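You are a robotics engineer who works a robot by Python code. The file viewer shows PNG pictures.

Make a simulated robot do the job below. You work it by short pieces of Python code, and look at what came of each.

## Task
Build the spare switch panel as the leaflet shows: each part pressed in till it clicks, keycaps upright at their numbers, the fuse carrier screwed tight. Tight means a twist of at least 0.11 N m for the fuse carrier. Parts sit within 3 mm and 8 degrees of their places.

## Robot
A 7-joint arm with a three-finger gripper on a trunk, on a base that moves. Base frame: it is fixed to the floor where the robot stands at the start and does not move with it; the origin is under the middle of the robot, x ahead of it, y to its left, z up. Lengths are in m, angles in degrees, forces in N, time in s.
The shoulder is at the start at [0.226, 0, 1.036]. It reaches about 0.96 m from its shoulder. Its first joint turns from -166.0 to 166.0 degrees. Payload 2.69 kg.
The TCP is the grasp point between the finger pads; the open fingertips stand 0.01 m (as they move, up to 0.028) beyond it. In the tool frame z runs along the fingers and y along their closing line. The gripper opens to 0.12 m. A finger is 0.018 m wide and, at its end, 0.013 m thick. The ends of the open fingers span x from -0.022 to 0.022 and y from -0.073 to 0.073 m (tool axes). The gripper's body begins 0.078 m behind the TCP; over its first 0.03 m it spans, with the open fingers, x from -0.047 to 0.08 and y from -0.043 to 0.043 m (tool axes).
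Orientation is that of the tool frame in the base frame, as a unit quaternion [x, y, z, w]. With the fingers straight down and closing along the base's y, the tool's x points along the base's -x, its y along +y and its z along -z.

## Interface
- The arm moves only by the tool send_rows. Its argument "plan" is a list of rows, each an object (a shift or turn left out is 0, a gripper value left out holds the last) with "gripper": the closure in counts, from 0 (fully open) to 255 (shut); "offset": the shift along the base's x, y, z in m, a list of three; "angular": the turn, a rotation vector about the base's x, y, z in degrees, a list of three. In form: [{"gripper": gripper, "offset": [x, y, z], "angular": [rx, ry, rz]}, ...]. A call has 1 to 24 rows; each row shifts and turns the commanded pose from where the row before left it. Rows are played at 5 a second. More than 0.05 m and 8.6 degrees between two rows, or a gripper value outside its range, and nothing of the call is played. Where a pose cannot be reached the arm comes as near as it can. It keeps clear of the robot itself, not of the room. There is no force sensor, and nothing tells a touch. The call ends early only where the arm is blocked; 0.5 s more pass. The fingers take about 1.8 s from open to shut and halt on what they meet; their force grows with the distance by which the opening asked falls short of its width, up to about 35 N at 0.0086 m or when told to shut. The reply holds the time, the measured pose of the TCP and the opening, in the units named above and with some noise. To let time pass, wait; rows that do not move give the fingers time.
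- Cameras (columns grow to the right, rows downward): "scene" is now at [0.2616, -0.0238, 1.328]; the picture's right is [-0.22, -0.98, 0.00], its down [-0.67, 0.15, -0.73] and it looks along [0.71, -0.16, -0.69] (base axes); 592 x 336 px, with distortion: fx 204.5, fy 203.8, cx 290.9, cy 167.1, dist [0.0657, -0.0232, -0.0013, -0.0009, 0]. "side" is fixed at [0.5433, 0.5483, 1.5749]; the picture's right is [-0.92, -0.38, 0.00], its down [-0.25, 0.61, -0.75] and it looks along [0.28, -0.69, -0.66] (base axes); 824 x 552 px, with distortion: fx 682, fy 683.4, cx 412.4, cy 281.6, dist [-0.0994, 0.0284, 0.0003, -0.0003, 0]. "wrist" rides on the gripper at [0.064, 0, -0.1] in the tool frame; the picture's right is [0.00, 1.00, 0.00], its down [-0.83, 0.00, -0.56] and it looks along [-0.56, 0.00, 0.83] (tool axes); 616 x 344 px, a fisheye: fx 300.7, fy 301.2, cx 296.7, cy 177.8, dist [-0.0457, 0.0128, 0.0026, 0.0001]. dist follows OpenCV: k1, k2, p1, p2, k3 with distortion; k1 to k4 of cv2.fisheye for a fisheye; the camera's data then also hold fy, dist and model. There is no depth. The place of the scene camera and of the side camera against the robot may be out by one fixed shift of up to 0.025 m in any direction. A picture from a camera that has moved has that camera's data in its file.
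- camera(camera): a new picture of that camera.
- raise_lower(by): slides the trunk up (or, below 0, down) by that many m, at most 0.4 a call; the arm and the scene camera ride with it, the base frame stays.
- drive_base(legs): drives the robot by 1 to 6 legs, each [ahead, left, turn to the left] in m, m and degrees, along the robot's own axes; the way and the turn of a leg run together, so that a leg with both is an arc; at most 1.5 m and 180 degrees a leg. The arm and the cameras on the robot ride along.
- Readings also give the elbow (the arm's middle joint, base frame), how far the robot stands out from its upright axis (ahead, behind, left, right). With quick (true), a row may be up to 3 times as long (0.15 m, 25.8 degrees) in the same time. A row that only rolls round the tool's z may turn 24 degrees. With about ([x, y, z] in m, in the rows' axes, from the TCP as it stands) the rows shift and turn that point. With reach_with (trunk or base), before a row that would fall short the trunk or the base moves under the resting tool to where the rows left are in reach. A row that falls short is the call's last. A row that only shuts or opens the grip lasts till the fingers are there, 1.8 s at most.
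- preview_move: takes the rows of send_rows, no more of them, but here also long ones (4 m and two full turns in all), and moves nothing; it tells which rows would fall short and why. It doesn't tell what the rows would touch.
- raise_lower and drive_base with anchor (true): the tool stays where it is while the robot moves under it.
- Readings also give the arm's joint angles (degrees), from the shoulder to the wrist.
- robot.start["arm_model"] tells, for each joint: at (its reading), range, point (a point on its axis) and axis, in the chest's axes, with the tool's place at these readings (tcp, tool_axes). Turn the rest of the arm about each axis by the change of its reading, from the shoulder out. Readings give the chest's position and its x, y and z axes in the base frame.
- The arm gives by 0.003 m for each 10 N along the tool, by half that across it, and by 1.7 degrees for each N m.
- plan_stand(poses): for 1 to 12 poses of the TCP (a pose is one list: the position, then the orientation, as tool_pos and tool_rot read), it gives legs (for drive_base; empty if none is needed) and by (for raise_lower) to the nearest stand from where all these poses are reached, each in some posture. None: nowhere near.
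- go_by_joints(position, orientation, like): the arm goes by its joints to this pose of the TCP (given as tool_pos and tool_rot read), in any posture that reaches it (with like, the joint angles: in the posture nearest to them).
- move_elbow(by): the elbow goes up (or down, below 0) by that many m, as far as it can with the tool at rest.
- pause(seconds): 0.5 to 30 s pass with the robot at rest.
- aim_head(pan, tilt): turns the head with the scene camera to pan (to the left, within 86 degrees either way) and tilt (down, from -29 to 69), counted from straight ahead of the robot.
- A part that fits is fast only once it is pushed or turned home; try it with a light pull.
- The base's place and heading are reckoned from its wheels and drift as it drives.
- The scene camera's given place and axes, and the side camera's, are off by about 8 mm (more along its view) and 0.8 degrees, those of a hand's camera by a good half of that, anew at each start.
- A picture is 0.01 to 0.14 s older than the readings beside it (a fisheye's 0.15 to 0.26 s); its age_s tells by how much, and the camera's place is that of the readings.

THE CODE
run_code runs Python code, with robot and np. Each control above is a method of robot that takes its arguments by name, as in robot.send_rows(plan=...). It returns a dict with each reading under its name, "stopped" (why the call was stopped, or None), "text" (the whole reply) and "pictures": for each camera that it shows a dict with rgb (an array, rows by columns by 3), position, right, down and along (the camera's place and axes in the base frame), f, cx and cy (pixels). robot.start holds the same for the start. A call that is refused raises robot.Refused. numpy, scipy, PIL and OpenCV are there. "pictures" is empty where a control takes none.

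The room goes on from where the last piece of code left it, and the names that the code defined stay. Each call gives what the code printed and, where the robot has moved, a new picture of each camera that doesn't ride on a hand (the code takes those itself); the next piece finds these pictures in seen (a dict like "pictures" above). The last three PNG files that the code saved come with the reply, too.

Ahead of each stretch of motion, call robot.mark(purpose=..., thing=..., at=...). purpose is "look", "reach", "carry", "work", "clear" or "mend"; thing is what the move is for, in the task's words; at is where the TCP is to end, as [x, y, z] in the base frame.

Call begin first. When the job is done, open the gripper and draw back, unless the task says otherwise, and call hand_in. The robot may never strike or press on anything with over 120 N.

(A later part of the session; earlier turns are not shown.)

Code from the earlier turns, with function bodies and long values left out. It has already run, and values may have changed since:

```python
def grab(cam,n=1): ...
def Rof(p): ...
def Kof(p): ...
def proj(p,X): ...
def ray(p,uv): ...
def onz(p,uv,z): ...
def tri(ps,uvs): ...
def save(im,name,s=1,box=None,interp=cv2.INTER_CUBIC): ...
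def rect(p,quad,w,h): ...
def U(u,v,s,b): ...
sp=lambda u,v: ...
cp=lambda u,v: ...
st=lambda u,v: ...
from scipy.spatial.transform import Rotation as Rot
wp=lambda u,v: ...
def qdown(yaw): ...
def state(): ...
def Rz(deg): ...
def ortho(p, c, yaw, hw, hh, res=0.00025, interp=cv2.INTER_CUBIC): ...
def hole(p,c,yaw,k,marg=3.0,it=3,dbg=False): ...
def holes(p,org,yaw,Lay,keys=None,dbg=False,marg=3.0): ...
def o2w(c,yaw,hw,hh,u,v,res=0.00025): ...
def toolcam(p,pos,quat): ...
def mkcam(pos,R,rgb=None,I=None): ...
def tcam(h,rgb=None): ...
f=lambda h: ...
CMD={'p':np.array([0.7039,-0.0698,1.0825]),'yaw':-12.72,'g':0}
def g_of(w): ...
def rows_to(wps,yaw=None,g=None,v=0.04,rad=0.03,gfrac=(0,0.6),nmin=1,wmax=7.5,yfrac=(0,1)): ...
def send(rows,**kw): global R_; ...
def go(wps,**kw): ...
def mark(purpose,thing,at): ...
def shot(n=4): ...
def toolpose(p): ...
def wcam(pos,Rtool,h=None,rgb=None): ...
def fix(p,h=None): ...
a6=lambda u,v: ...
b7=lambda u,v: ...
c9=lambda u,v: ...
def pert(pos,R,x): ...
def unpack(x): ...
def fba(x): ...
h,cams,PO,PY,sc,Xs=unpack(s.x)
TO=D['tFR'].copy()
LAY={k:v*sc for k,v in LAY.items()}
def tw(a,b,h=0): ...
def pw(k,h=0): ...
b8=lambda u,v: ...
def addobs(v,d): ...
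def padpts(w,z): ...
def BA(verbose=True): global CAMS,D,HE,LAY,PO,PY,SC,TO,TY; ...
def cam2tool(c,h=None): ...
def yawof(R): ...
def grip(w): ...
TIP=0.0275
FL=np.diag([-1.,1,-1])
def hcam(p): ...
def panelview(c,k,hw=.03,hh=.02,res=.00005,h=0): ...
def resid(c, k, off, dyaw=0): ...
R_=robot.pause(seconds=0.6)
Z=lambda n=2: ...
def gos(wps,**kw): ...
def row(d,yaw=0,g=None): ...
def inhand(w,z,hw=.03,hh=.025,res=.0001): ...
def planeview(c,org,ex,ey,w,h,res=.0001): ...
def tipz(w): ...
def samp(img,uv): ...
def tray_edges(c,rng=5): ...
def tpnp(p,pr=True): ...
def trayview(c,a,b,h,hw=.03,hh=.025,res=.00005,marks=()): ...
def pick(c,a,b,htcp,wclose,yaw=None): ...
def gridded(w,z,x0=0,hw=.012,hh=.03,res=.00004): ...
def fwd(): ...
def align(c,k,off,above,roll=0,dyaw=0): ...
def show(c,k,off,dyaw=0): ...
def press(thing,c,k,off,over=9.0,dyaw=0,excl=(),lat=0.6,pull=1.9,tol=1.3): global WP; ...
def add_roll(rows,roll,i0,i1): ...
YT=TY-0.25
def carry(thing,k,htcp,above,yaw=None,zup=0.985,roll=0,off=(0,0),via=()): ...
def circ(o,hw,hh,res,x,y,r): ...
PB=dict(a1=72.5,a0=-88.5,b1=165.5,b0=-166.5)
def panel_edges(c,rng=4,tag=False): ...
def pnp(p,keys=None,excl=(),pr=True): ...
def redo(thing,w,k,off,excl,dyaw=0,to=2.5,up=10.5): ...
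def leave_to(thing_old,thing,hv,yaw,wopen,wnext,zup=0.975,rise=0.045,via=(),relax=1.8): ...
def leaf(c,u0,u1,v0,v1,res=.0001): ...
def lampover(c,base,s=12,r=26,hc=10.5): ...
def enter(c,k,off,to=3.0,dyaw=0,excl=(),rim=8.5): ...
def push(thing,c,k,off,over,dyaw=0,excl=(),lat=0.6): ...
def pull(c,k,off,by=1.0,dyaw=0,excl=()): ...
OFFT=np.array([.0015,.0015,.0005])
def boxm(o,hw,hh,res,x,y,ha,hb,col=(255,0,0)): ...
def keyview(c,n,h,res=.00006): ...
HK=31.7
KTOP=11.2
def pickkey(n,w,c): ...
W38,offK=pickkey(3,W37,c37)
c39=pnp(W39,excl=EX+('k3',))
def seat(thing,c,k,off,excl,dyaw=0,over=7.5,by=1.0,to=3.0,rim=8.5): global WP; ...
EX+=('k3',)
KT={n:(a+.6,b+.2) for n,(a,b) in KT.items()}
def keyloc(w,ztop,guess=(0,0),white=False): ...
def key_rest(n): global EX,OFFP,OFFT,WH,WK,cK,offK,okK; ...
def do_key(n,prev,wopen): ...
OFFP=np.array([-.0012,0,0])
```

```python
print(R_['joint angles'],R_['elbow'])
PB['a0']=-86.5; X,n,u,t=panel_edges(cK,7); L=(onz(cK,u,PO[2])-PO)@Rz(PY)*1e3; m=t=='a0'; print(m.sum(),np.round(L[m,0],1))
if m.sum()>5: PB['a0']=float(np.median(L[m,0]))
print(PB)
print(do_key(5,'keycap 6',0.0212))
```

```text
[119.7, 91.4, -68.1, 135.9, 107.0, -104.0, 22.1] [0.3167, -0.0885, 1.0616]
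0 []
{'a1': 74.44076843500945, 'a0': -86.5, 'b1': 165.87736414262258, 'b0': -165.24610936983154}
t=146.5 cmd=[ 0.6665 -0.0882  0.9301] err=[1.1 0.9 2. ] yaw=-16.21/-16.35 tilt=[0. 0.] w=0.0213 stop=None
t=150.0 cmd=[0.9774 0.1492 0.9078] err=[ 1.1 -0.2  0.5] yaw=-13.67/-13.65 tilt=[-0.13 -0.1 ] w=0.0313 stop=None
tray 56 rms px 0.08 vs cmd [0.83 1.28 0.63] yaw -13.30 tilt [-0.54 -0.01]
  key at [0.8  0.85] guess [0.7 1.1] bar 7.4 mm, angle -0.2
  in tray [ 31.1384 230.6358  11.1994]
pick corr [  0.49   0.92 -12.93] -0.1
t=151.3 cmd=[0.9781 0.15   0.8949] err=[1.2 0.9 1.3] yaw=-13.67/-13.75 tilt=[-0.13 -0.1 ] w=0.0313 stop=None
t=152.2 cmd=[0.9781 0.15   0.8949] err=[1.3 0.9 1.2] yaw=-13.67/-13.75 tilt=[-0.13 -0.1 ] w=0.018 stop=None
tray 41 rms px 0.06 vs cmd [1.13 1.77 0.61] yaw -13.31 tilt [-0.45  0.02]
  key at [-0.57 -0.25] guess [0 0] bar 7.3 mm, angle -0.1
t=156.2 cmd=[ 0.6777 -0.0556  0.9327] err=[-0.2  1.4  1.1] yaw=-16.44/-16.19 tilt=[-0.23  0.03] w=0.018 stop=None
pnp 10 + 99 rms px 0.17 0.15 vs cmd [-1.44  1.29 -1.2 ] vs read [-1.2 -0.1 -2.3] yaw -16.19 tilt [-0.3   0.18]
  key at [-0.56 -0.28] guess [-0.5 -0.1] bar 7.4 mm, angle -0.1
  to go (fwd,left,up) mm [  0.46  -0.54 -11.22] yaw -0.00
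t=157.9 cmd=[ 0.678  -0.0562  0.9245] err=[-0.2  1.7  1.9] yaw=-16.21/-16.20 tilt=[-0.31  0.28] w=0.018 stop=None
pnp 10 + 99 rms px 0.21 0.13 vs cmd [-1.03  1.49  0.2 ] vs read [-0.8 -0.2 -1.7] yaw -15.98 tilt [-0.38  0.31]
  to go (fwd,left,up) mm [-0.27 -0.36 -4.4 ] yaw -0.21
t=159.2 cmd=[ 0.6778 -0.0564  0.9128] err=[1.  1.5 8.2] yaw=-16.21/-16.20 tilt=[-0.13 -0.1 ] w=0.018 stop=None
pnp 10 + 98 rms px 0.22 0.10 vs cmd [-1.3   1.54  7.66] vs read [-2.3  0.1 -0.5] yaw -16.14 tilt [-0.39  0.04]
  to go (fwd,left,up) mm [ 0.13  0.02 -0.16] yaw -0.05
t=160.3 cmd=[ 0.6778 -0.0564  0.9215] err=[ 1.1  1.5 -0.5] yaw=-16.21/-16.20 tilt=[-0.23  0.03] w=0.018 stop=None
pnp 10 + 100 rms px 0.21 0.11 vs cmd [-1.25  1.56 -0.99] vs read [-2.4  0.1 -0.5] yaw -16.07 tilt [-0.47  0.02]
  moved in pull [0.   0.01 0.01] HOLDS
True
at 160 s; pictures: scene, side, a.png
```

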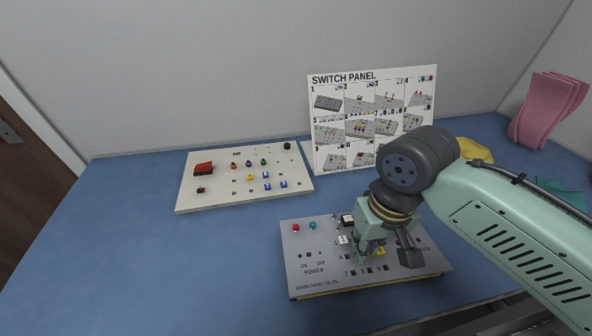

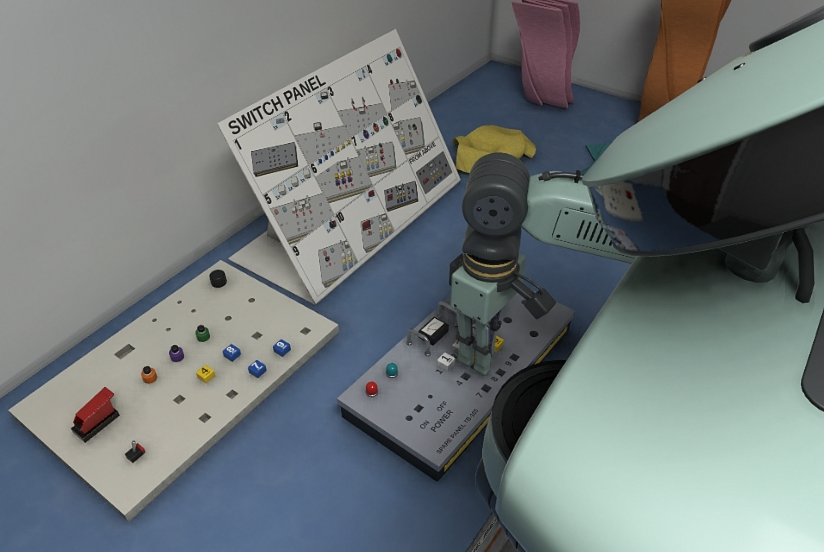

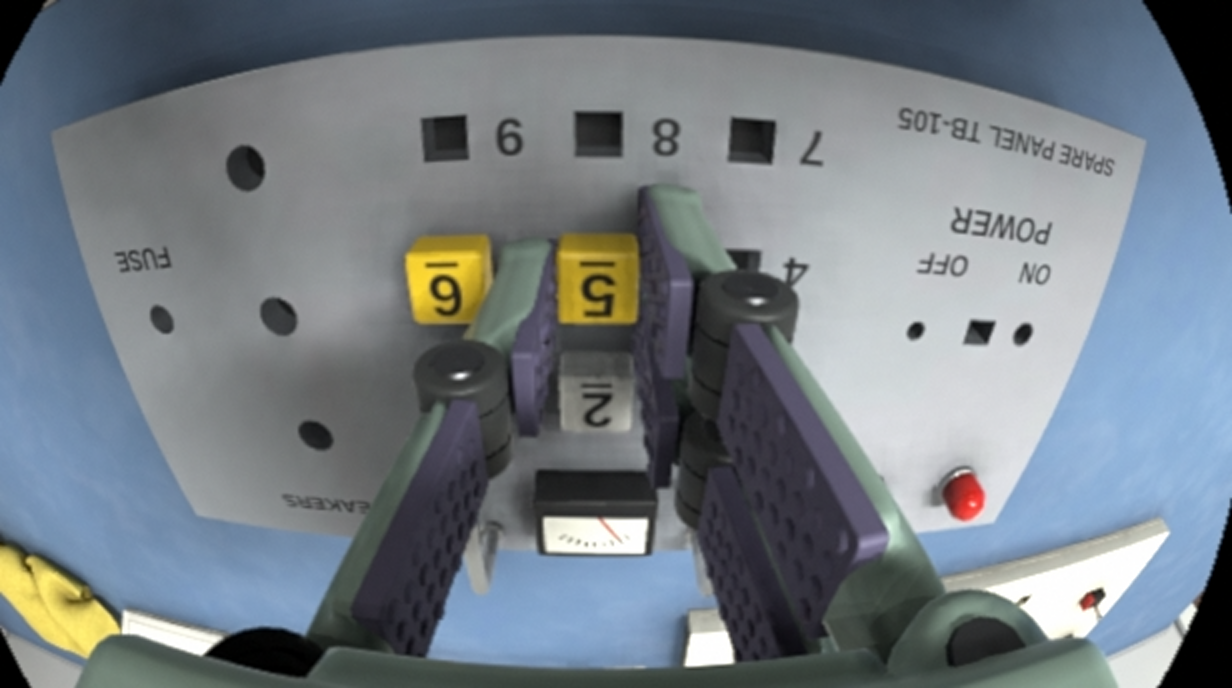

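```python
print(do_key(4,'keycap 5',0.0212))
print(R_['joint angles'],R_['elbow'])
print(robot.preview_move(plan=rows_to([CMD['p']+[0,0,.06],pw('k7',90),pw('k7',24),pw('k9',24),pw('purple',24)]))['text'])
```

```text
t=161.7 cmd=[ 0.6778 -0.0564  0.9297] err=[1.2 1.  1.1] yaw=-16.21/-16.20 tilt=[-0.11  0.02] w=0.0214 stop=None
t=164.9 cmd=[1.0147 0.0914 0.9079] err=[-0.6  0.3  2.1] yaw=-13.89/-13.65 tilt=[ 0.21 -0.14] w=0.0313 stop=None
tray 128 rms px 0.14 vs cmd [0.16 2.24 2.13] yaw -13.60 tilt [-0.08 -0.28]
  key at [0.65 0.04] guess [ 1.1 -0.1] bar 7.4 mm, angle 0.1
  in tray [ 80.0839 182.929   11.1994]
pick corr [  0.64   0.01 -14.46] 0.2
t=166.0 cmd=[1.0153 0.0913 0.8934] err=[1.3 1.4 1.3] yaw=-13.44/-13.45 tilt=[ 0.1  -0.13] w=0.0313 stop=None
t=167.0 cmd=[1.0153 0.0913 0.8934] err=[1.3 1.4 1.3] yaw=-13.44/-13.45 tilt=[ 0.1  -0.13] w=0.018 stop=None
tray 108 rms px 0.18 vs cmd [0.51 3.23 1.29] yaw -13.14 tilt [-0.04 -0.25]
  key at [-0.14 -0.35] guess [0 0] bar 7.5 mm, angle -0.2
t=170.8 cmd=[ 0.6869 -0.0229  0.9322] err=[1.4 1.4 0. ] yaw=-16.21/-16.19 tilt=[-0.1   0.13] w=0.018 stop=None
pnp 9 + 101 rms px 0.18 0.14 vs cmd [-0.07  1.31 -1.84] vs read [-1.5 -0.1 -1.8] yaw -15.95 tilt [-0.11  0.13]
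  key at [-0.13 -0.25] guess [-0.  -0.2] bar 7.7 mm, angle -0.2
  to go (fwd,left,up) mm [ -1.12  -0.76 -10.84] yaw -0.24
t=172.5 cmd=[ 0.6856 -0.0234  0.9244] err=[2.5 1.5 0.9] yaw=-16.55/-16.43 tilt=[0. 0.] w=0.018 stop=None
pnp 9 + 100 rms px 0.19 0.13 vs cmd [-0.46  1.15 -0.09] vs read [-3.  -0.3 -1. ] yaw -16.41 tilt [-0.12  0.14]
  to go (fwd,left,up) mm [ 0.34  0.25 -4.75] yaw 0.22
t=173.8 cmd=[ 0.6858 -0.0233  0.912 ] err=[2.  1.2 7.8] yaw=-16.68/-16.43 tilt=[ 0.11 -0.02] w=0.018 stop=None
pnp 10 + 97 rms px 0.20 0.12 vs cmd [-0.41  1.29  7.6 ] vs read [-2.4  0.1 -0.2] yaw -16.47 tilt [0.04 0.05]
  to go (fwd,left,up) mm [ 0.02 -0.02 -0.1 ] yaw 0.28
t=174.9 cmd=[ 0.6858 -0.0233  0.9206] err=[ 2.   1.2 -0.8] yaw=-16.68/-16.43 tilt=[ 0.11 -0.02] w=0.018 stop=None
pnp 9 + 97 rms px 0.20 0.11 vs cmd [-0.43  1.3  -0.97] vs read [-2.4  0.1 -0.2] yaw -16.45 tilt [0.04 0.06]
  moved in pull [-0.04  0.01  0.03] HOLDS
True
[117.5, 99.5, -67.4, 143.6, 113.8, -95.0, 33.1] [0.3324, -0.091, 1.1089]
would fall short: row 6, 7, 8, 9 (row 6: the arm would meet the robot's body; short by 0.01 m and 0.0 degrees; another posture of the arm reaches the last pose; with reach_with the robot looks for a place from which the rows are in reach)
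at 175 s; pictures: scene, side, a.png
```

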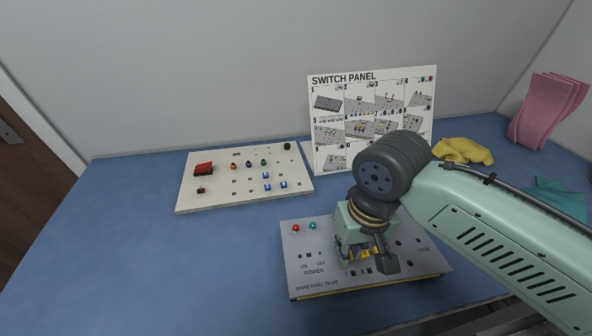

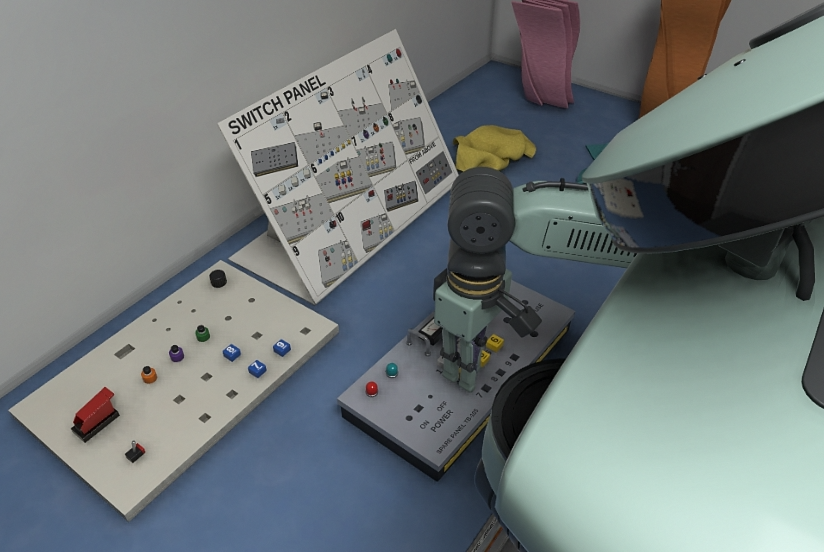

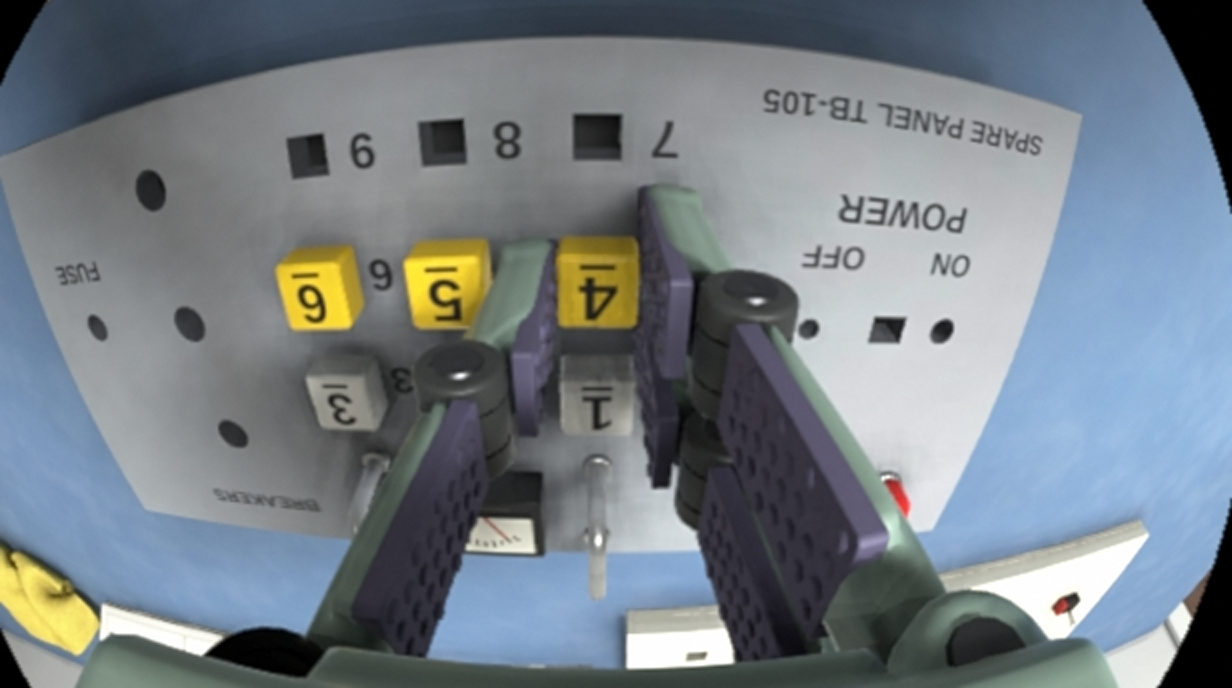

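```python
AM=robot.start['arm_model']
def fk(q):
    T=np.eye(4); pts=[]
    for i in range(7):
        p_=np.array(AM['point'][i]); a_=np.array(AM['axis'][i]); pts.append((T@np.r_[p_,1])[:3]); R=Rot.from_rotvec(a_/np.linalg.norm(a_)*np.radians(q[i]-AM['at'][i])).as_matrix()
        M=np.eye(4); M[:3,:3]=R; M[:3,3]=p_-R@p_; T=T@M
    return pts,(T@np.r_[AM['tcp'],1])[:3]
qs=R_['joint angles']
for j4 in(2,20,40,120,130,136,143.6,147):
    q=list(qs); q[3]=j4; P_,t=fk(q); print(j4,round(np.linalg.norm(P_[5]-P_[1]),3),end='; ')
print()
sh=np.array(R_['chest position'])+Rz(-12.75)@[.1,0,0]
T_={'k7':pw('k7',24),'k9':pw('k9',24),'tog':pw('tog',24),'purple':pw('purple',24),'fuseH':pw('fuse',30),'fuseT':tw(211,39,32),'fuseTup':tw(211,39,90),'guardT':tw(135,325,32),'togT':tw(60,320,32)}
for s_ in((0,0),(-.04,.05),(-.04,.03),(-.05,.02),(-.03,.06)):
    S_=sh+Rz(-12.75)@[*s_,0]; print(s_,{k:round(float(np.linalg.norm(v+[0,0,.2354]-S_)),3) for k,v in T_.items()})
poses=[list(T_[k])+list(qdown(PY+(90 if k in('tog','guardT','togT') else 0))) for k in T_]
print(robot.plan_stand(poses=[[float(x) for x in p] for p in poses])['text'])
```

```text
2 0.721; 20 0.721; 40 0.701; 120 0.421; 130 0.368; 136 0.335; 143.6 0.292; 147 0.272; 
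(0, 0) {'k7': 0.267, 'k9': 0.315, 'tog': 0.263, 'purple': 0.358, 'fuseH': 0.42, 'fuseT': 0.642, 'fuseTup': 0.653, 'guardT': 0.573, 'togT': 0.501}
(-0.04, 0.05) {'k7': 0.326, 'k9': 0.375, 'tog': 0.318, 'purple': 0.419, 'fuseH': 0.481, 'fuseT': 0.693, 'fuseTup': 0.703, 'guardT': 0.601, 'togT': 0.528}
(-0.04, 0.03) {'k7': 0.312, 'k9': 0.359, 'tog': 0.308, 'purple': 0.402, 'fuseH': 0.464, 'fuseT': 0.688, 'fuseTup': 0.698, 'guardT': 0.605, 'togT': 0.531}
(-0.05, 0.02) {'k7': 0.312, 'k9': 0.357, 'tog': 0.312, 'purple': 0.399, 'fuseH': 0.461, 'fuseT': 0.695, 'fuseTup': 0.705, 'guardT': 0.616, 'togT': 0.543}
(-0.03, 0.06) {'k7': 0.327, 'k9': 0.378, 'tog': 0.315, 'purple': 0.423, 'fuseH': 0.485, 'fuseT': 0.686, 'fuseTup': 0.697, 'guardT': 0.59, 'togT': 0.516}
legs: [[0.0, 0.075, 0.0]]
by: 0.0
at 175 s; pictures: scene, side
```

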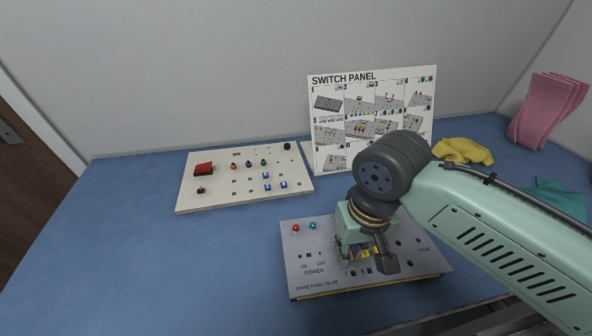

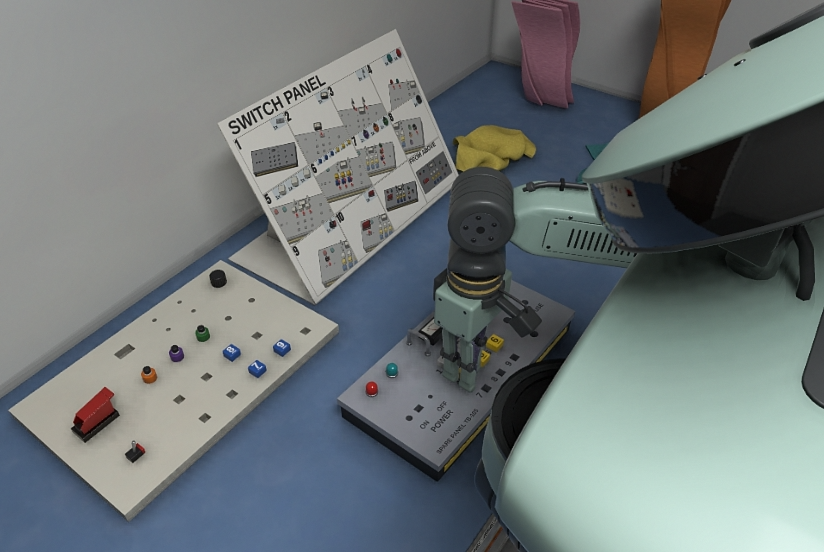

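```python
mark('clear','keycap 4',[CMD['p'][0],CMD['p'][1],0.975])
send([row([0,0,-.0018]),row([0,0,0],g=g_of(0.0212)),row([0,0,0]),row([0,0,0.002]),row([0,0,0.008]),row([0,0,0.016]),row([0,0,0.02],g=g_of(0.031)),row([0,0,0.01])])
r0=dict(R_)
mark('reach','keycap 9',tw(*KT[9],HK))
R_=robot.drive_base(legs=[[-0.025,0.07,0]]); print(R_['text'])
b0=np.array(r0['robot x, y, heading']); b1=np.array(R_['robot x, y, heading']); print(b0,b1)
Rb=Rz(b1[2]-b0[2]); CMD['p']=np.r_[b1[:2],0]+Rb@(CMD['p']-np.r_[b0[:2],0]); CMD['yaw']+=b1[2]-b0[2]; print(CMD)
W40=shot(3); save(W40,'a.png',2)
c=fix(W40); save(panelview(c,np.array([0.,100]),.08,.07,.0001),'b.png')
```

```text
t=177.0 cmd=[ 0.6858 -0.0233  0.9748] err=[-0.1  1.6  0.5] yaw=-16.68/-16.43 tilt=[ 0.11 -0.02] w=0.0312 stop=None
t: 178.3
tool_pos: [0.6765, 0.0519, 0.9755]
tool_rot: [0.144, 0.99, 0.0, 0.001]
width: 0.0312
joint angles: [117.2, 102.9, -58.9, 139.1, 122.1, -99.1, 32.1]
elbow: [0.33, -0.0135, 1.1338]
trunk travel left (down, up): [-0.614, 0.0]
robot x, y, heading: [0.3089, 0.3208, -12.7]
stands out: [0.468, 0.306, 0.306, 0.399]
chest position: [0.4301, 0.2934, 1.0366]
chest axes: [[0.9754, -0.2203, -0.0001], [0.2203, 0.9754, 0.0], [0.0001, 0.0, 1.0]]
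head pan, tilt: [-12.7, 43.4]
[  0.3175   0.2492 -12.6   ] [  0.3089   0.3208 -12.7   ]
{'p': array([0.6768, 0.0477, 0.9748]), 'yaw': np.float64(-16.534999999999997), 'g': 189, 'roll': 0.0}
at 178 s; pictures: scene, side, a.png, b.png
```

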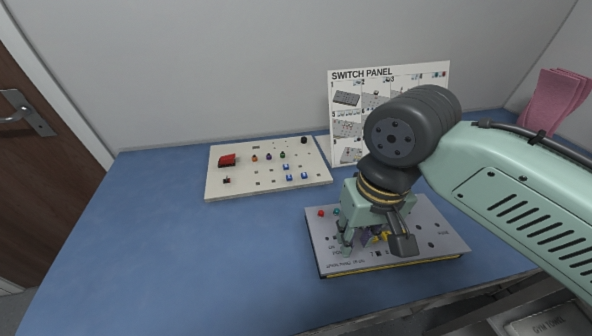

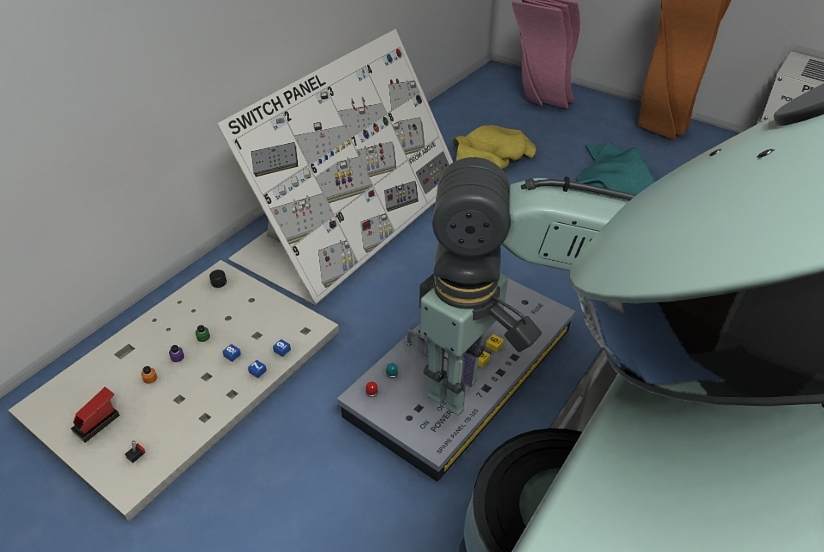

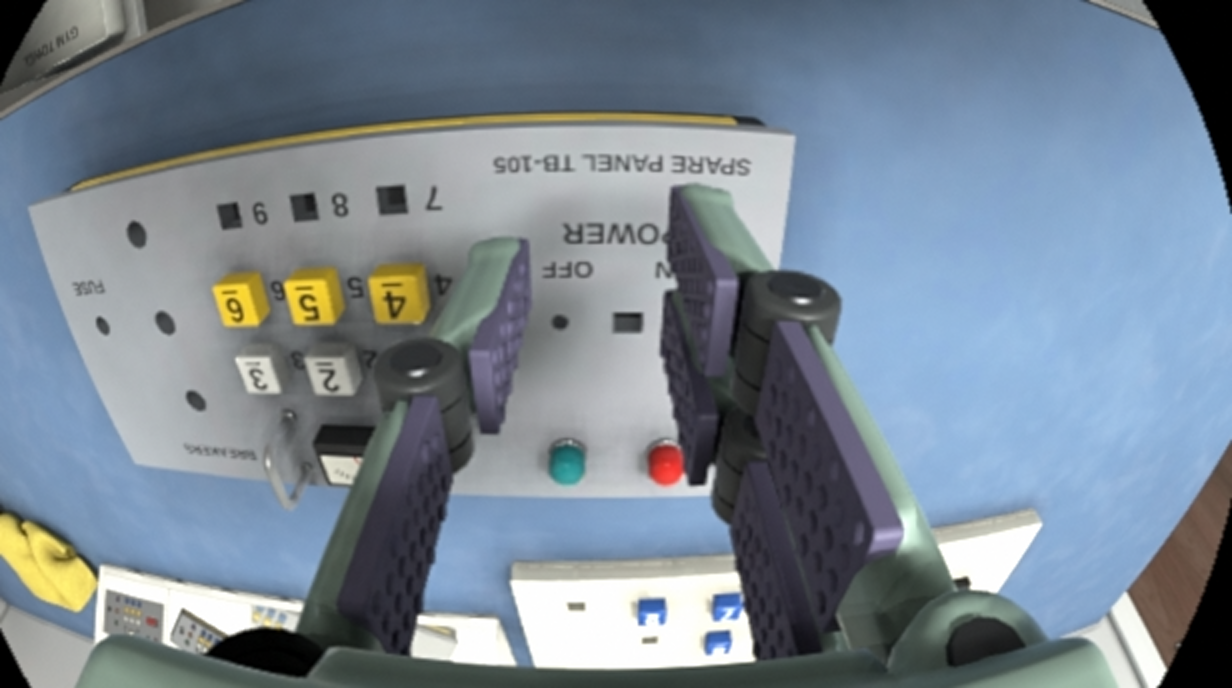

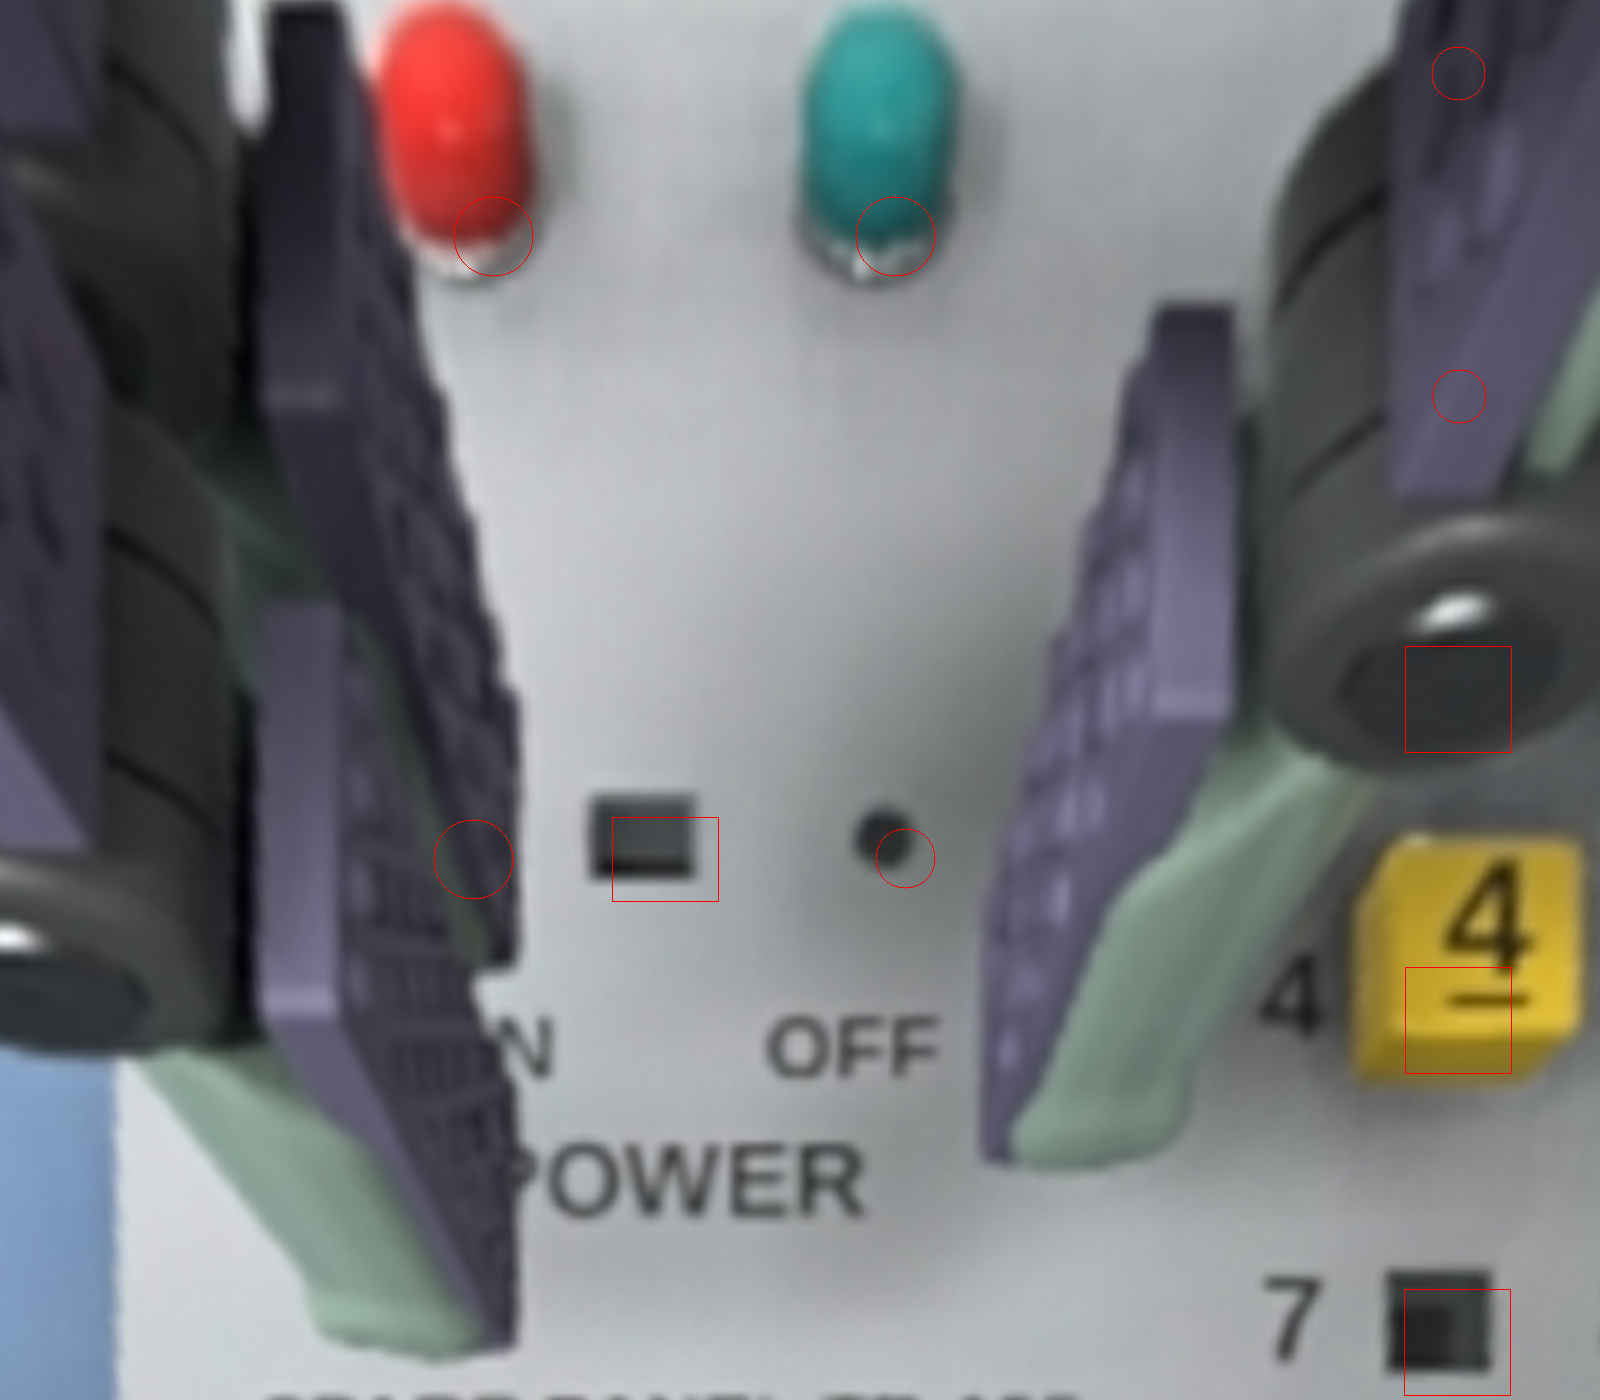

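```python
sft=Rz(PY)@np.array([.0020,.0022,0]); PO=PO+sft; TO=TO+sft
CMD['p']=np.array(R_['tool_pos'])-[.0005,.001,.0007]; CMD['yaw']=-16.43; W40['cmd']=dict(CMD)
c=pnp(W40,excl=EX)
OFFP=np.array([.0005,.001,-.0005]); OFFT=np.array([.0025,.002,.0008])
hv=tw(*KT[9],11.2+6)+[0,0,TIP]-OFFT
gos([[hv[0],hv[1],0.965],hv],yaw=YT,v=0.045,rad=0.025)
w=shot(2); c=tpnp(w); gs=((tw(*KT[9],KTOP)-c['tp'])@c['tR']@FL*1e3); print(gs)
save(gridded(w,gs[2],0,.016,.016,.00004),'a.png')
keyloc(w,gs[2],gs[:2],True)
```

```text
pnp 9 + 95 rms px 0.13 0.10 vs cmd [0.79 3.28 0.3 ] vs read [ 0.3  2.3 -0.4] yaw -16.41 tilt [ 0.04 -0.  ]
t=180.8 cmd=[0.9452 0.0104 0.9077] err=[ 0.6  0.9 -0. ] yaw=-13.78/-13.65 tilt=[ 0.1  -0.13] w=0.0312 stop=None
tray 95 rms px 0.07 vs cmd [3.13 2.65 0.08] yaw -13.44 tilt [-0.24 -0.  ]
[ -0.3249  -0.7499 -32.7828]
  key at [-0.07 -0.92] guess [-0.3 -0.7] bar 8.1 mm, angle 0.0
at 181 s; pictures: scene, side, a.png
```

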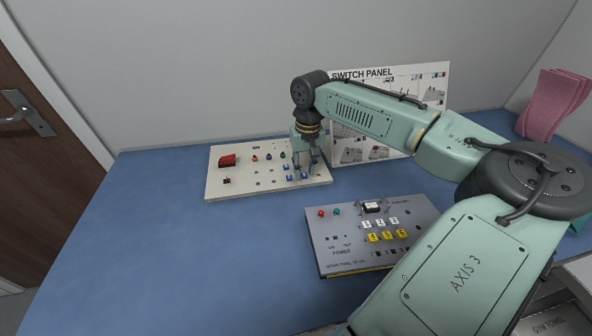

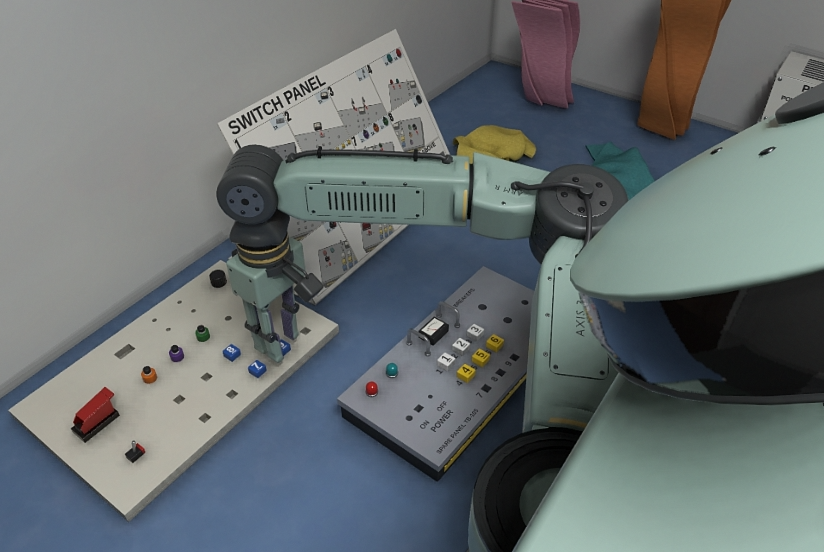

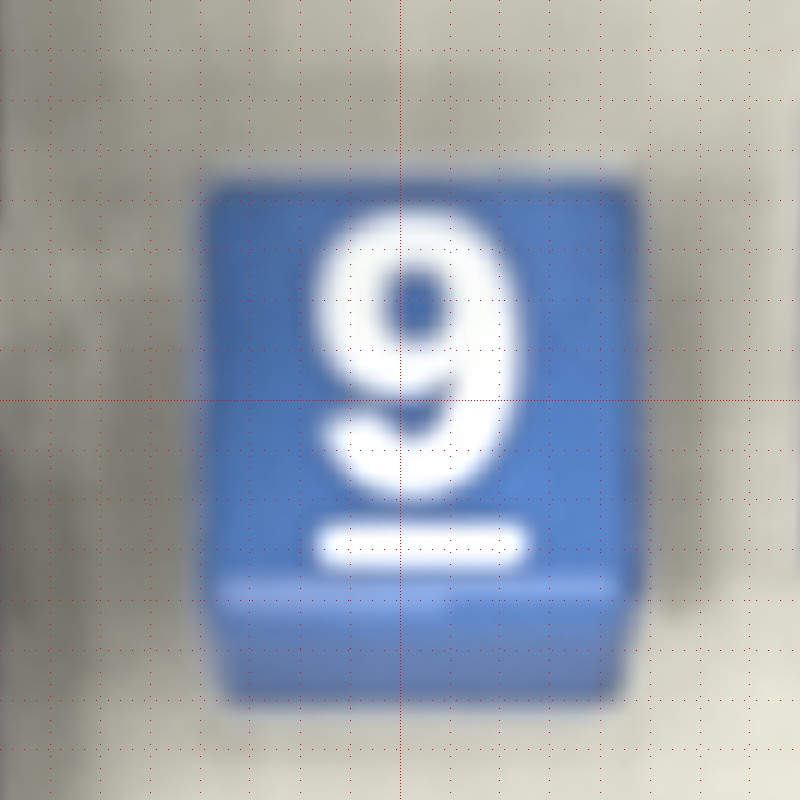

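```python
OFFP=np.array([.0005,.002,-.0003])
print(key_rest(9)); print(R_['joint angles'],R_['elbow'])
```

```text
tray 93 rms px 0.06 vs cmd [3.06 2.66 0.05] yaw -13.44 tilt [-0.23 -0.01]
  key at [-0.09 -0.93] guess [-0.3 -0.7] bar 8.1 mm, angle -0.0
  in tray [30.9642 86.2101 11.1996]
pick corr [ -0.22  -0.81 -12.24] 0.04
t=181.9 cmd=[0.9448 0.0097 0.8955] err=[-3.1 -0.   0.1] yaw=-13.78/-13.61 tilt=[ 0.09 -0.24] w=0.0312 stop=None
t=182.9 cmd=[0.9448 0.0097 0.8955] err=[-3. -0.  0.] yaw=-13.78/-13.61 tilt=[ 0.09 -0.24] w=0.0181 stop=None
tray 58 rms px 0.06 vs cmd [ 3.06  2.38 -0.24] yaw -13.49 tilt [-0.15  0.  ]
  key at [ 0.06 -0.29] guess [0 0] bar 7.7 mm, angle 0.1
t=187.0 cmd=[ 0.6375 -0.0788  0.9329] err=[0.7 0.4 1.6] yaw=-16.32/-16.19 tilt=[ 0.19 -0.26] w=0.0181 stop=None
pnp 6 + 104 rms px 0.16 0.11 vs cmd [ 1.27  2.04 -0.2 ] vs read [ 0.6  1.6 -1.8] yaw -16.19 tilt [-0.09 -0.1 ]
  key at [ 0.08 -0.4 ] guess [ 0.2 -0.1] bar 7.8 mm, angle 0.1
  to go (fwd,left,up) mm [ -0.71  -0.08 -12.61] yaw 0.00
t=188.7 cmd=[ 0.6368 -0.0787  0.9233] err=[0.4 0.8 1.6] yaw=-16.32/-16.19 tilt=[ 0.19 -0.26] w=0.0181 stop=None
pnp 6 + 104 rms px 0.17 0.10 vs cmd [1.34 2.27 0.09] vs read [ 0.9  1.5 -1.5] yaw -16.20 tilt [-0.07 -0.14]
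  to go (fwd,left,up) mm [-0.02 -0.22 -3.29] yaw 0.01
t=190.0 cmd=[ 0.6367 -0.0788  0.9126] err=[-0.3  1.4  9. ] yaw=-16.44/-16.19 tilt=[ 0.19 -0.26] w=0.0181 stop=None
pnp 6 + 104 rms px 0.20 0.11 vs cmd [1.16 2.17 7.78] vs read [ 1.5  0.8 -1.3] yaw -16.21 tilt [ 0.04 -0.28]
  to go (fwd,left,up) mm [ 0.06  0.11 -0.28] yaw 0.02
t=191.1 cmd=[ 0.6367 -0.0788  0.9213] err=[-0.2  1.3  0.3] yaw=-16.44/-16.19 tilt=[ 0.1  -0.13] w=0.0181 stop=None
pnp 6 + 100 rms px 0.20 0.10 vs cmd [ 1.29  2.09 -1.  ] vs read [ 1.5  0.8 -1.3] yaw -16.22 tilt [-0.23 -0.12]
  moved in pull [-0.02  0.   -0.01] HOLDS
True
[119.1, 83.2, -66.0, 126.9, 99.0, -113.2, 11.8] [0.3118, -0.0185, 1.0091]
at 191 s; pictures: scene, side, a.png
```

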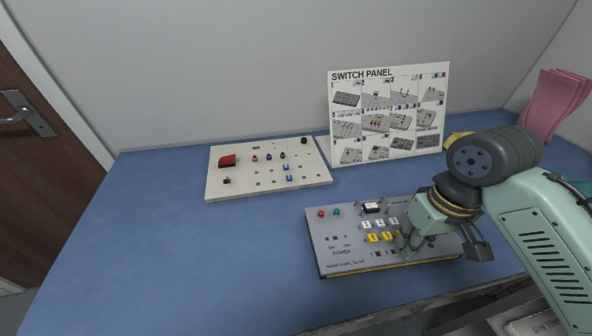

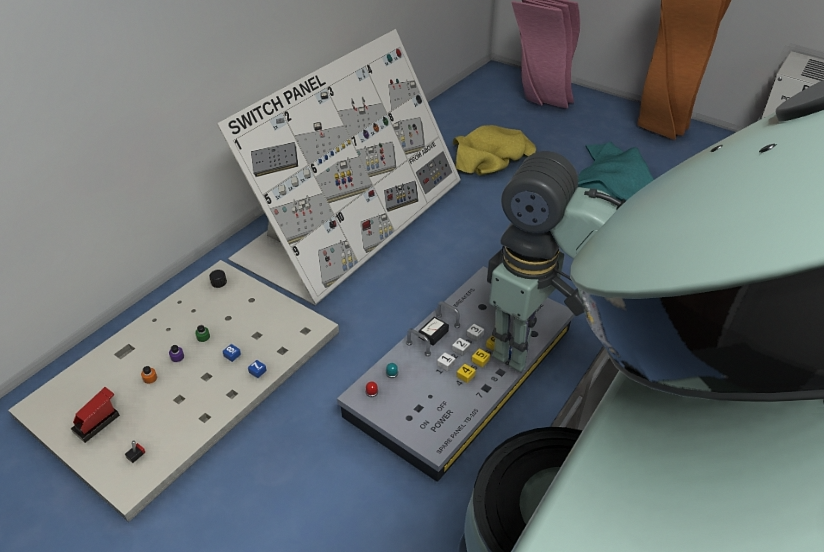

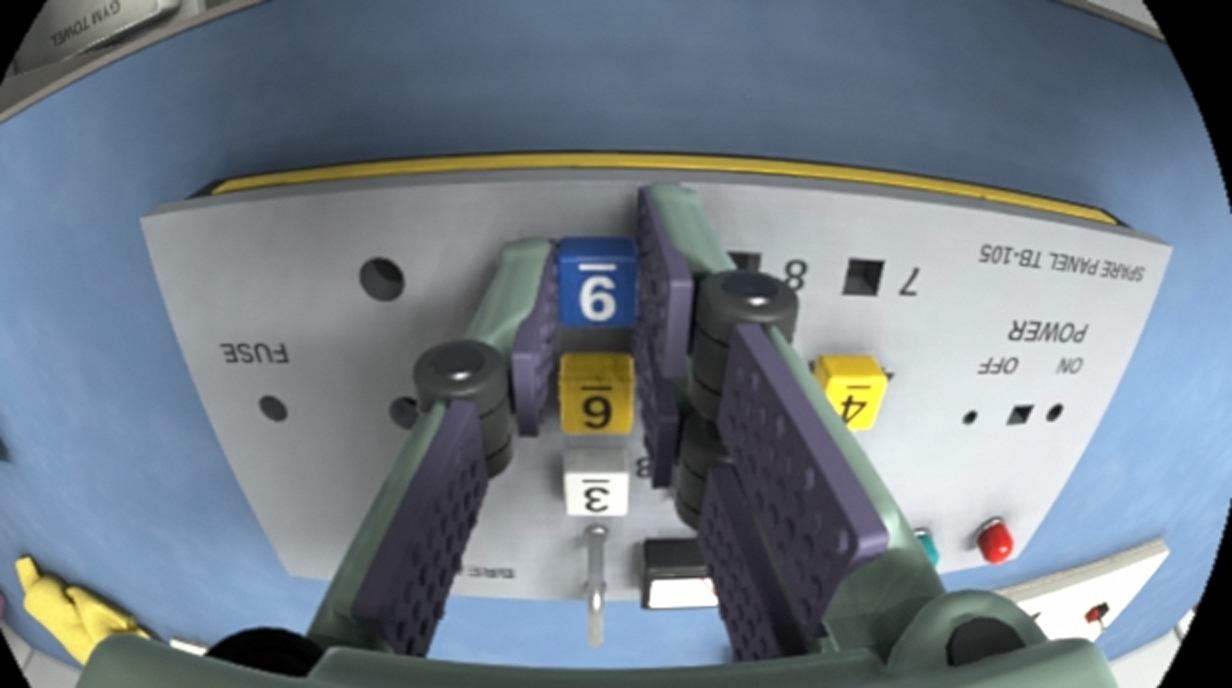

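```python
print(do_key(8,'keycap 9',0.0212)); print(R_['joint angles'],R_['elbow'])
```

```text
t=192.6 cmd=[ 0.6367 -0.0788  0.9295] err=[0.8 1.8 1.2] yaw=-16.44/-16.19 tilt=[ 0.1  -0.13] w=0.0212 stop=None
t=196.0 cmd=[1.0043 0.0455 0.9081] err=[0.1 2.  1.8] yaw=-13.90/-13.65 tilt=[0.24 0.09] w=0.0312 stop=None
tray 144 rms px 0.15 vs cmd [3.59 4.39 1.54] yaw -13.61 tilt [0.11 0.04]
  key at [-0.33 -2.23] guess [-0.4 -2.2] bar 7.8 mm, angle 0.5
  in tray [ 80.4365 134.5992  11.2001]
pick corr [ -0.27  -2.04 -14.12] 0.21
t=197.1 cmd=[1.0036 0.0436 0.894 ] err=[ 2.  -0.1  2. ] yaw=-13.90/-13.44 tilt=[0.24 0.09] w=0.0312 stop=None
t=198.0 cmd=[1.0036 0.0436 0.894 ] err=[ 2.  -0.2  1.9] yaw=-13.55/-13.44 tilt=[0.37 0.19] w=0.0179 stop=None
tray 111 rms px 0.13 vs cmd [3.65 3.93 1.59] yaw -13.20 tilt [ 0.07 -0.07]
  key at [-0.32 -0.37] guess [0 0] bar 7.8 mm, angle -0.1
t=202.3 cmd=[ 0.6469 -0.0462  0.9331] err=[-0.4  0.6  2. ] yaw=-16.55/-16.19 tilt=[0.02 0.11] w=0.0179 stop=None
pnp 7 + 95 rms px 0.14 0.09 vs cmd [ 1.21  2.12 -0.14] vs read [ 1.6  1.6 -2.2] yaw -16.29 tilt [-0.16  0.17]
  key at [-0.3 -0.5] guess [-0.2 -0.2] bar 7.7 mm, angle -0.0
  to go (fwd,left,up) mm [ -0.12  -0.09 -12.51] yaw 0.10
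t=204.0 cmd=[ 0.6468 -0.0462  0.9235] err=[0.9 0.7 1.7] yaw=-16.68/-16.10 tilt=[0.13 0.1 ] w=0.0179 stop=None
pnp 7 + 96 rms px 0.18 0.10 vs cmd [1.74 2.   0.48] vs read [ 0.8  1.3 -1.2] yaw -16.36 tilt [-0.15  0.18]
  to go (fwd,left,up) mm [-0.54 -0.04 -3.63] yaw 0.17
t=205.3 cmd=[ 0.6465 -0.0461  0.9129] err=[-0.3  1.3  8. ] yaw=-16.55/-16.10 tilt=[ 0.32 -0.16] w=0.0179 stop=None
pnp 7 + 92 rms px 0.13 0.09 vs cmd [1.5  1.76 7.28] vs read [ 1.7  0.4 -0.7] yaw -16.38 tilt [ 0.18 -0.01]
  to go (fwd,left,up) mm [-0.25  0.33  0.22] yaw 0.19
t=206.4 cmd=[ 0.6465 -0.0461  0.9212] err=[-0.2  1.2 -0.3] yaw=-16.68/-16.10 tilt=[0.13 0.1 ] w=0.0179 stop=None
pnp 7 + 99 rms px 0.16 0.10 vs cmd [ 1.63  1.75 -0.91] vs read [ 1.8  0.5 -0.6] yaw -16.38 tilt [-0.08  0.14]
  moved in pull [-0.03  0.06  0.09] HOLDS
True
[119.2, 85.3, -66.5, 131.6, 102.5, -110.4, 17.6] [0.3127, -0.0179, 1.0219]
at 206 s; pictures: scene, side, a.png
```

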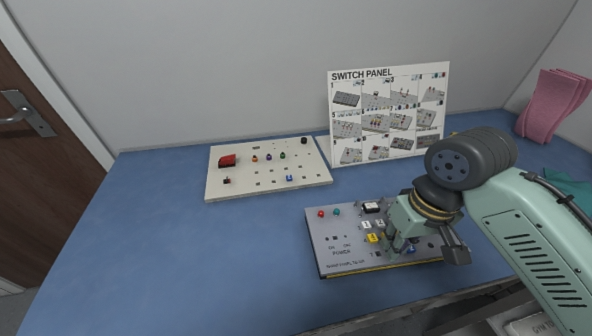

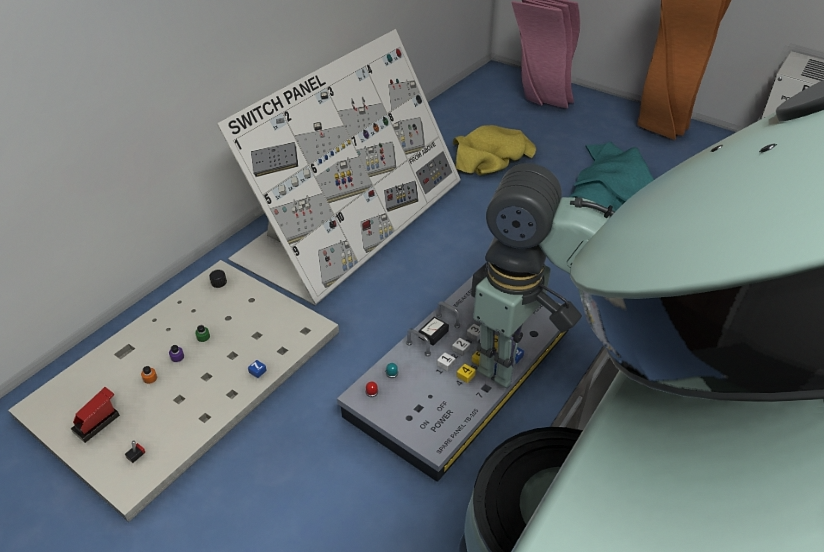

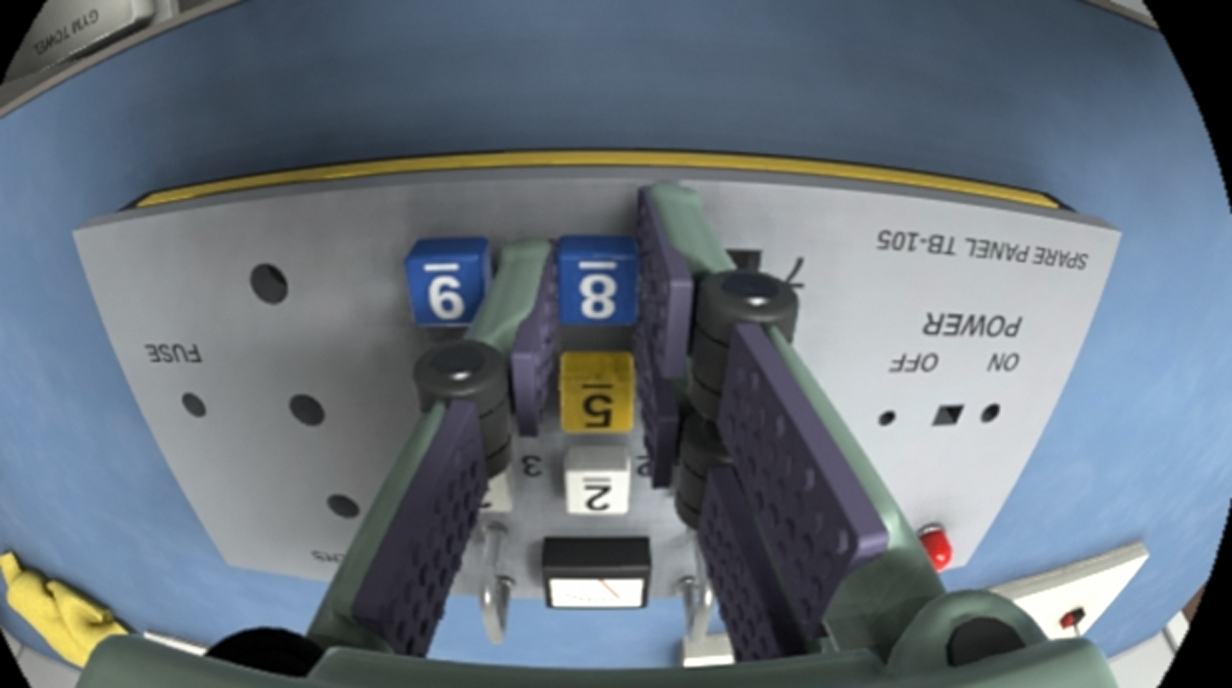

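```python
print(do_key(7,'keycap 8',0.0212)); print(R_['joint angles'],R_['elbow'])
```

```text
t=207.9 cmd=[ 0.6465 -0.0461  0.9294] err=[1.4 0.4 2.6] yaw=-16.55/-16.10 tilt=[ 0.23 -0.03] w=0.0211 stop=None
t=211.2 cmd=[0.9558 0.056  0.9075] err=[ 1.3 -0.1  0.3] yaw=-13.89/-13.65 tilt=[ 0.09 -0.24] w=0.0313 stop=None
tray 129 rms px 0.09 vs cmd [4.28 2.28 0.16] yaw -13.92 tilt [-0.17 -0.15]
  key at [-0.87  0.61] guess [-1.2  0.9] bar 7.9 mm, angle 0.5
  in tray [ 31.2789 134.3226  11.2   ]
pick corr [ -0.94   0.67 -12.18] 0.52
t=212.0 cmd=[0.955  0.0568 0.8954] err=[0.9 1.  0.6] yaw=-13.21/-13.13 tilt=[ 0.2  -0.25] w=0.0313 stop=None
t=213.0 cmd=[0.955  0.0568 0.8954] err=[0.8 1.  0.7] yaw=-13.21/-13.13 tilt=[ 0.2  -0.25] w=0.0181 stop=None
tray 73 rms px 0.08 vs cmd [3.59 1.43 0.88] yaw -12.99 tilt [-0.16 -0.05]
  key at [ 0.51 -0.27] guess [0 0] bar 7.7 mm, angle 0.0
t=216.9 cmd=[ 0.6554 -0.0134  0.9337] err=[0.7 1.  1.7] yaw=-16.10/-16.19 tilt=[0.24 0.08] w=0.0181 stop=None
pnp 5 + 106 rms px 0.10 0.12 vs cmd [1.45 2.73 0.36] vs read [ 0.8  1.8 -1.4] yaw -15.94 tilt [-0.    0.08]
  key at [ 0.53 -0.3 ] guess [ 0.6 -0.1] bar 7.7 mm, angle -0.1
  to go (fwd,left,up) mm [ -0.15  -0.73 -12.94] yaw -0.25
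t=218.6 cmd=[ 0.6551 -0.014   0.9237] err=[0.9 1.  0.4] yaw=-16.55/-16.45 tilt=[ 0.21 -0.15] w=0.0181 stop=None
pnp 5 + 106 rms px 0.16 0.11 vs cmd [ 1.36  2.51 -0.56] vs read [ 0.4  1.5 -0.9] yaw -16.41 tilt [0.02 0.09]
  to go (fwd,left,up) mm [ 0.02  0.23 -2.09] yaw 0.22
t=219.9 cmd=[ 0.6551 -0.0139  0.9136] err=[0.5 1.2 8.8] yaw=-16.55/-16.45 tilt=[ 0.42 -0.29] w=0.0181 stop=None
pnp 5 + 106 rms px 0.15 0.11 vs cmd [1.1  2.72 8.1 ] vs read [ 0.6  1.5 -0.7] yaw -16.38 tilt [ 0.12 -0.13]
  to go (fwd,left,up) mm [ 0.23  0.07 -0.6 ] yaw 0.19
t=221.0 cmd=[ 0.6551 -0.0139  0.9227] err=[ 0.6  1.2 -0.3] yaw=-16.55/-16.45 tilt=[ 0.23 -0.03] w=0.0181 stop=None
pnp 5 + 106 rms px 0.13 0.11 vs cmd [ 1.2   2.65 -1.03] vs read [ 0.6  1.5 -0.8] yaw -16.37 tilt [-0.01 -0.01]
  moved in pull [ 0.02  0.01 -0.03] HOLDS
True
[119.0, 88.4, -66.5, 136.2, 106.1, -107.0, 23.2] [0.3128, -0.0197, 1.0435]
at 221 s; pictures: scene, side, a.png
```

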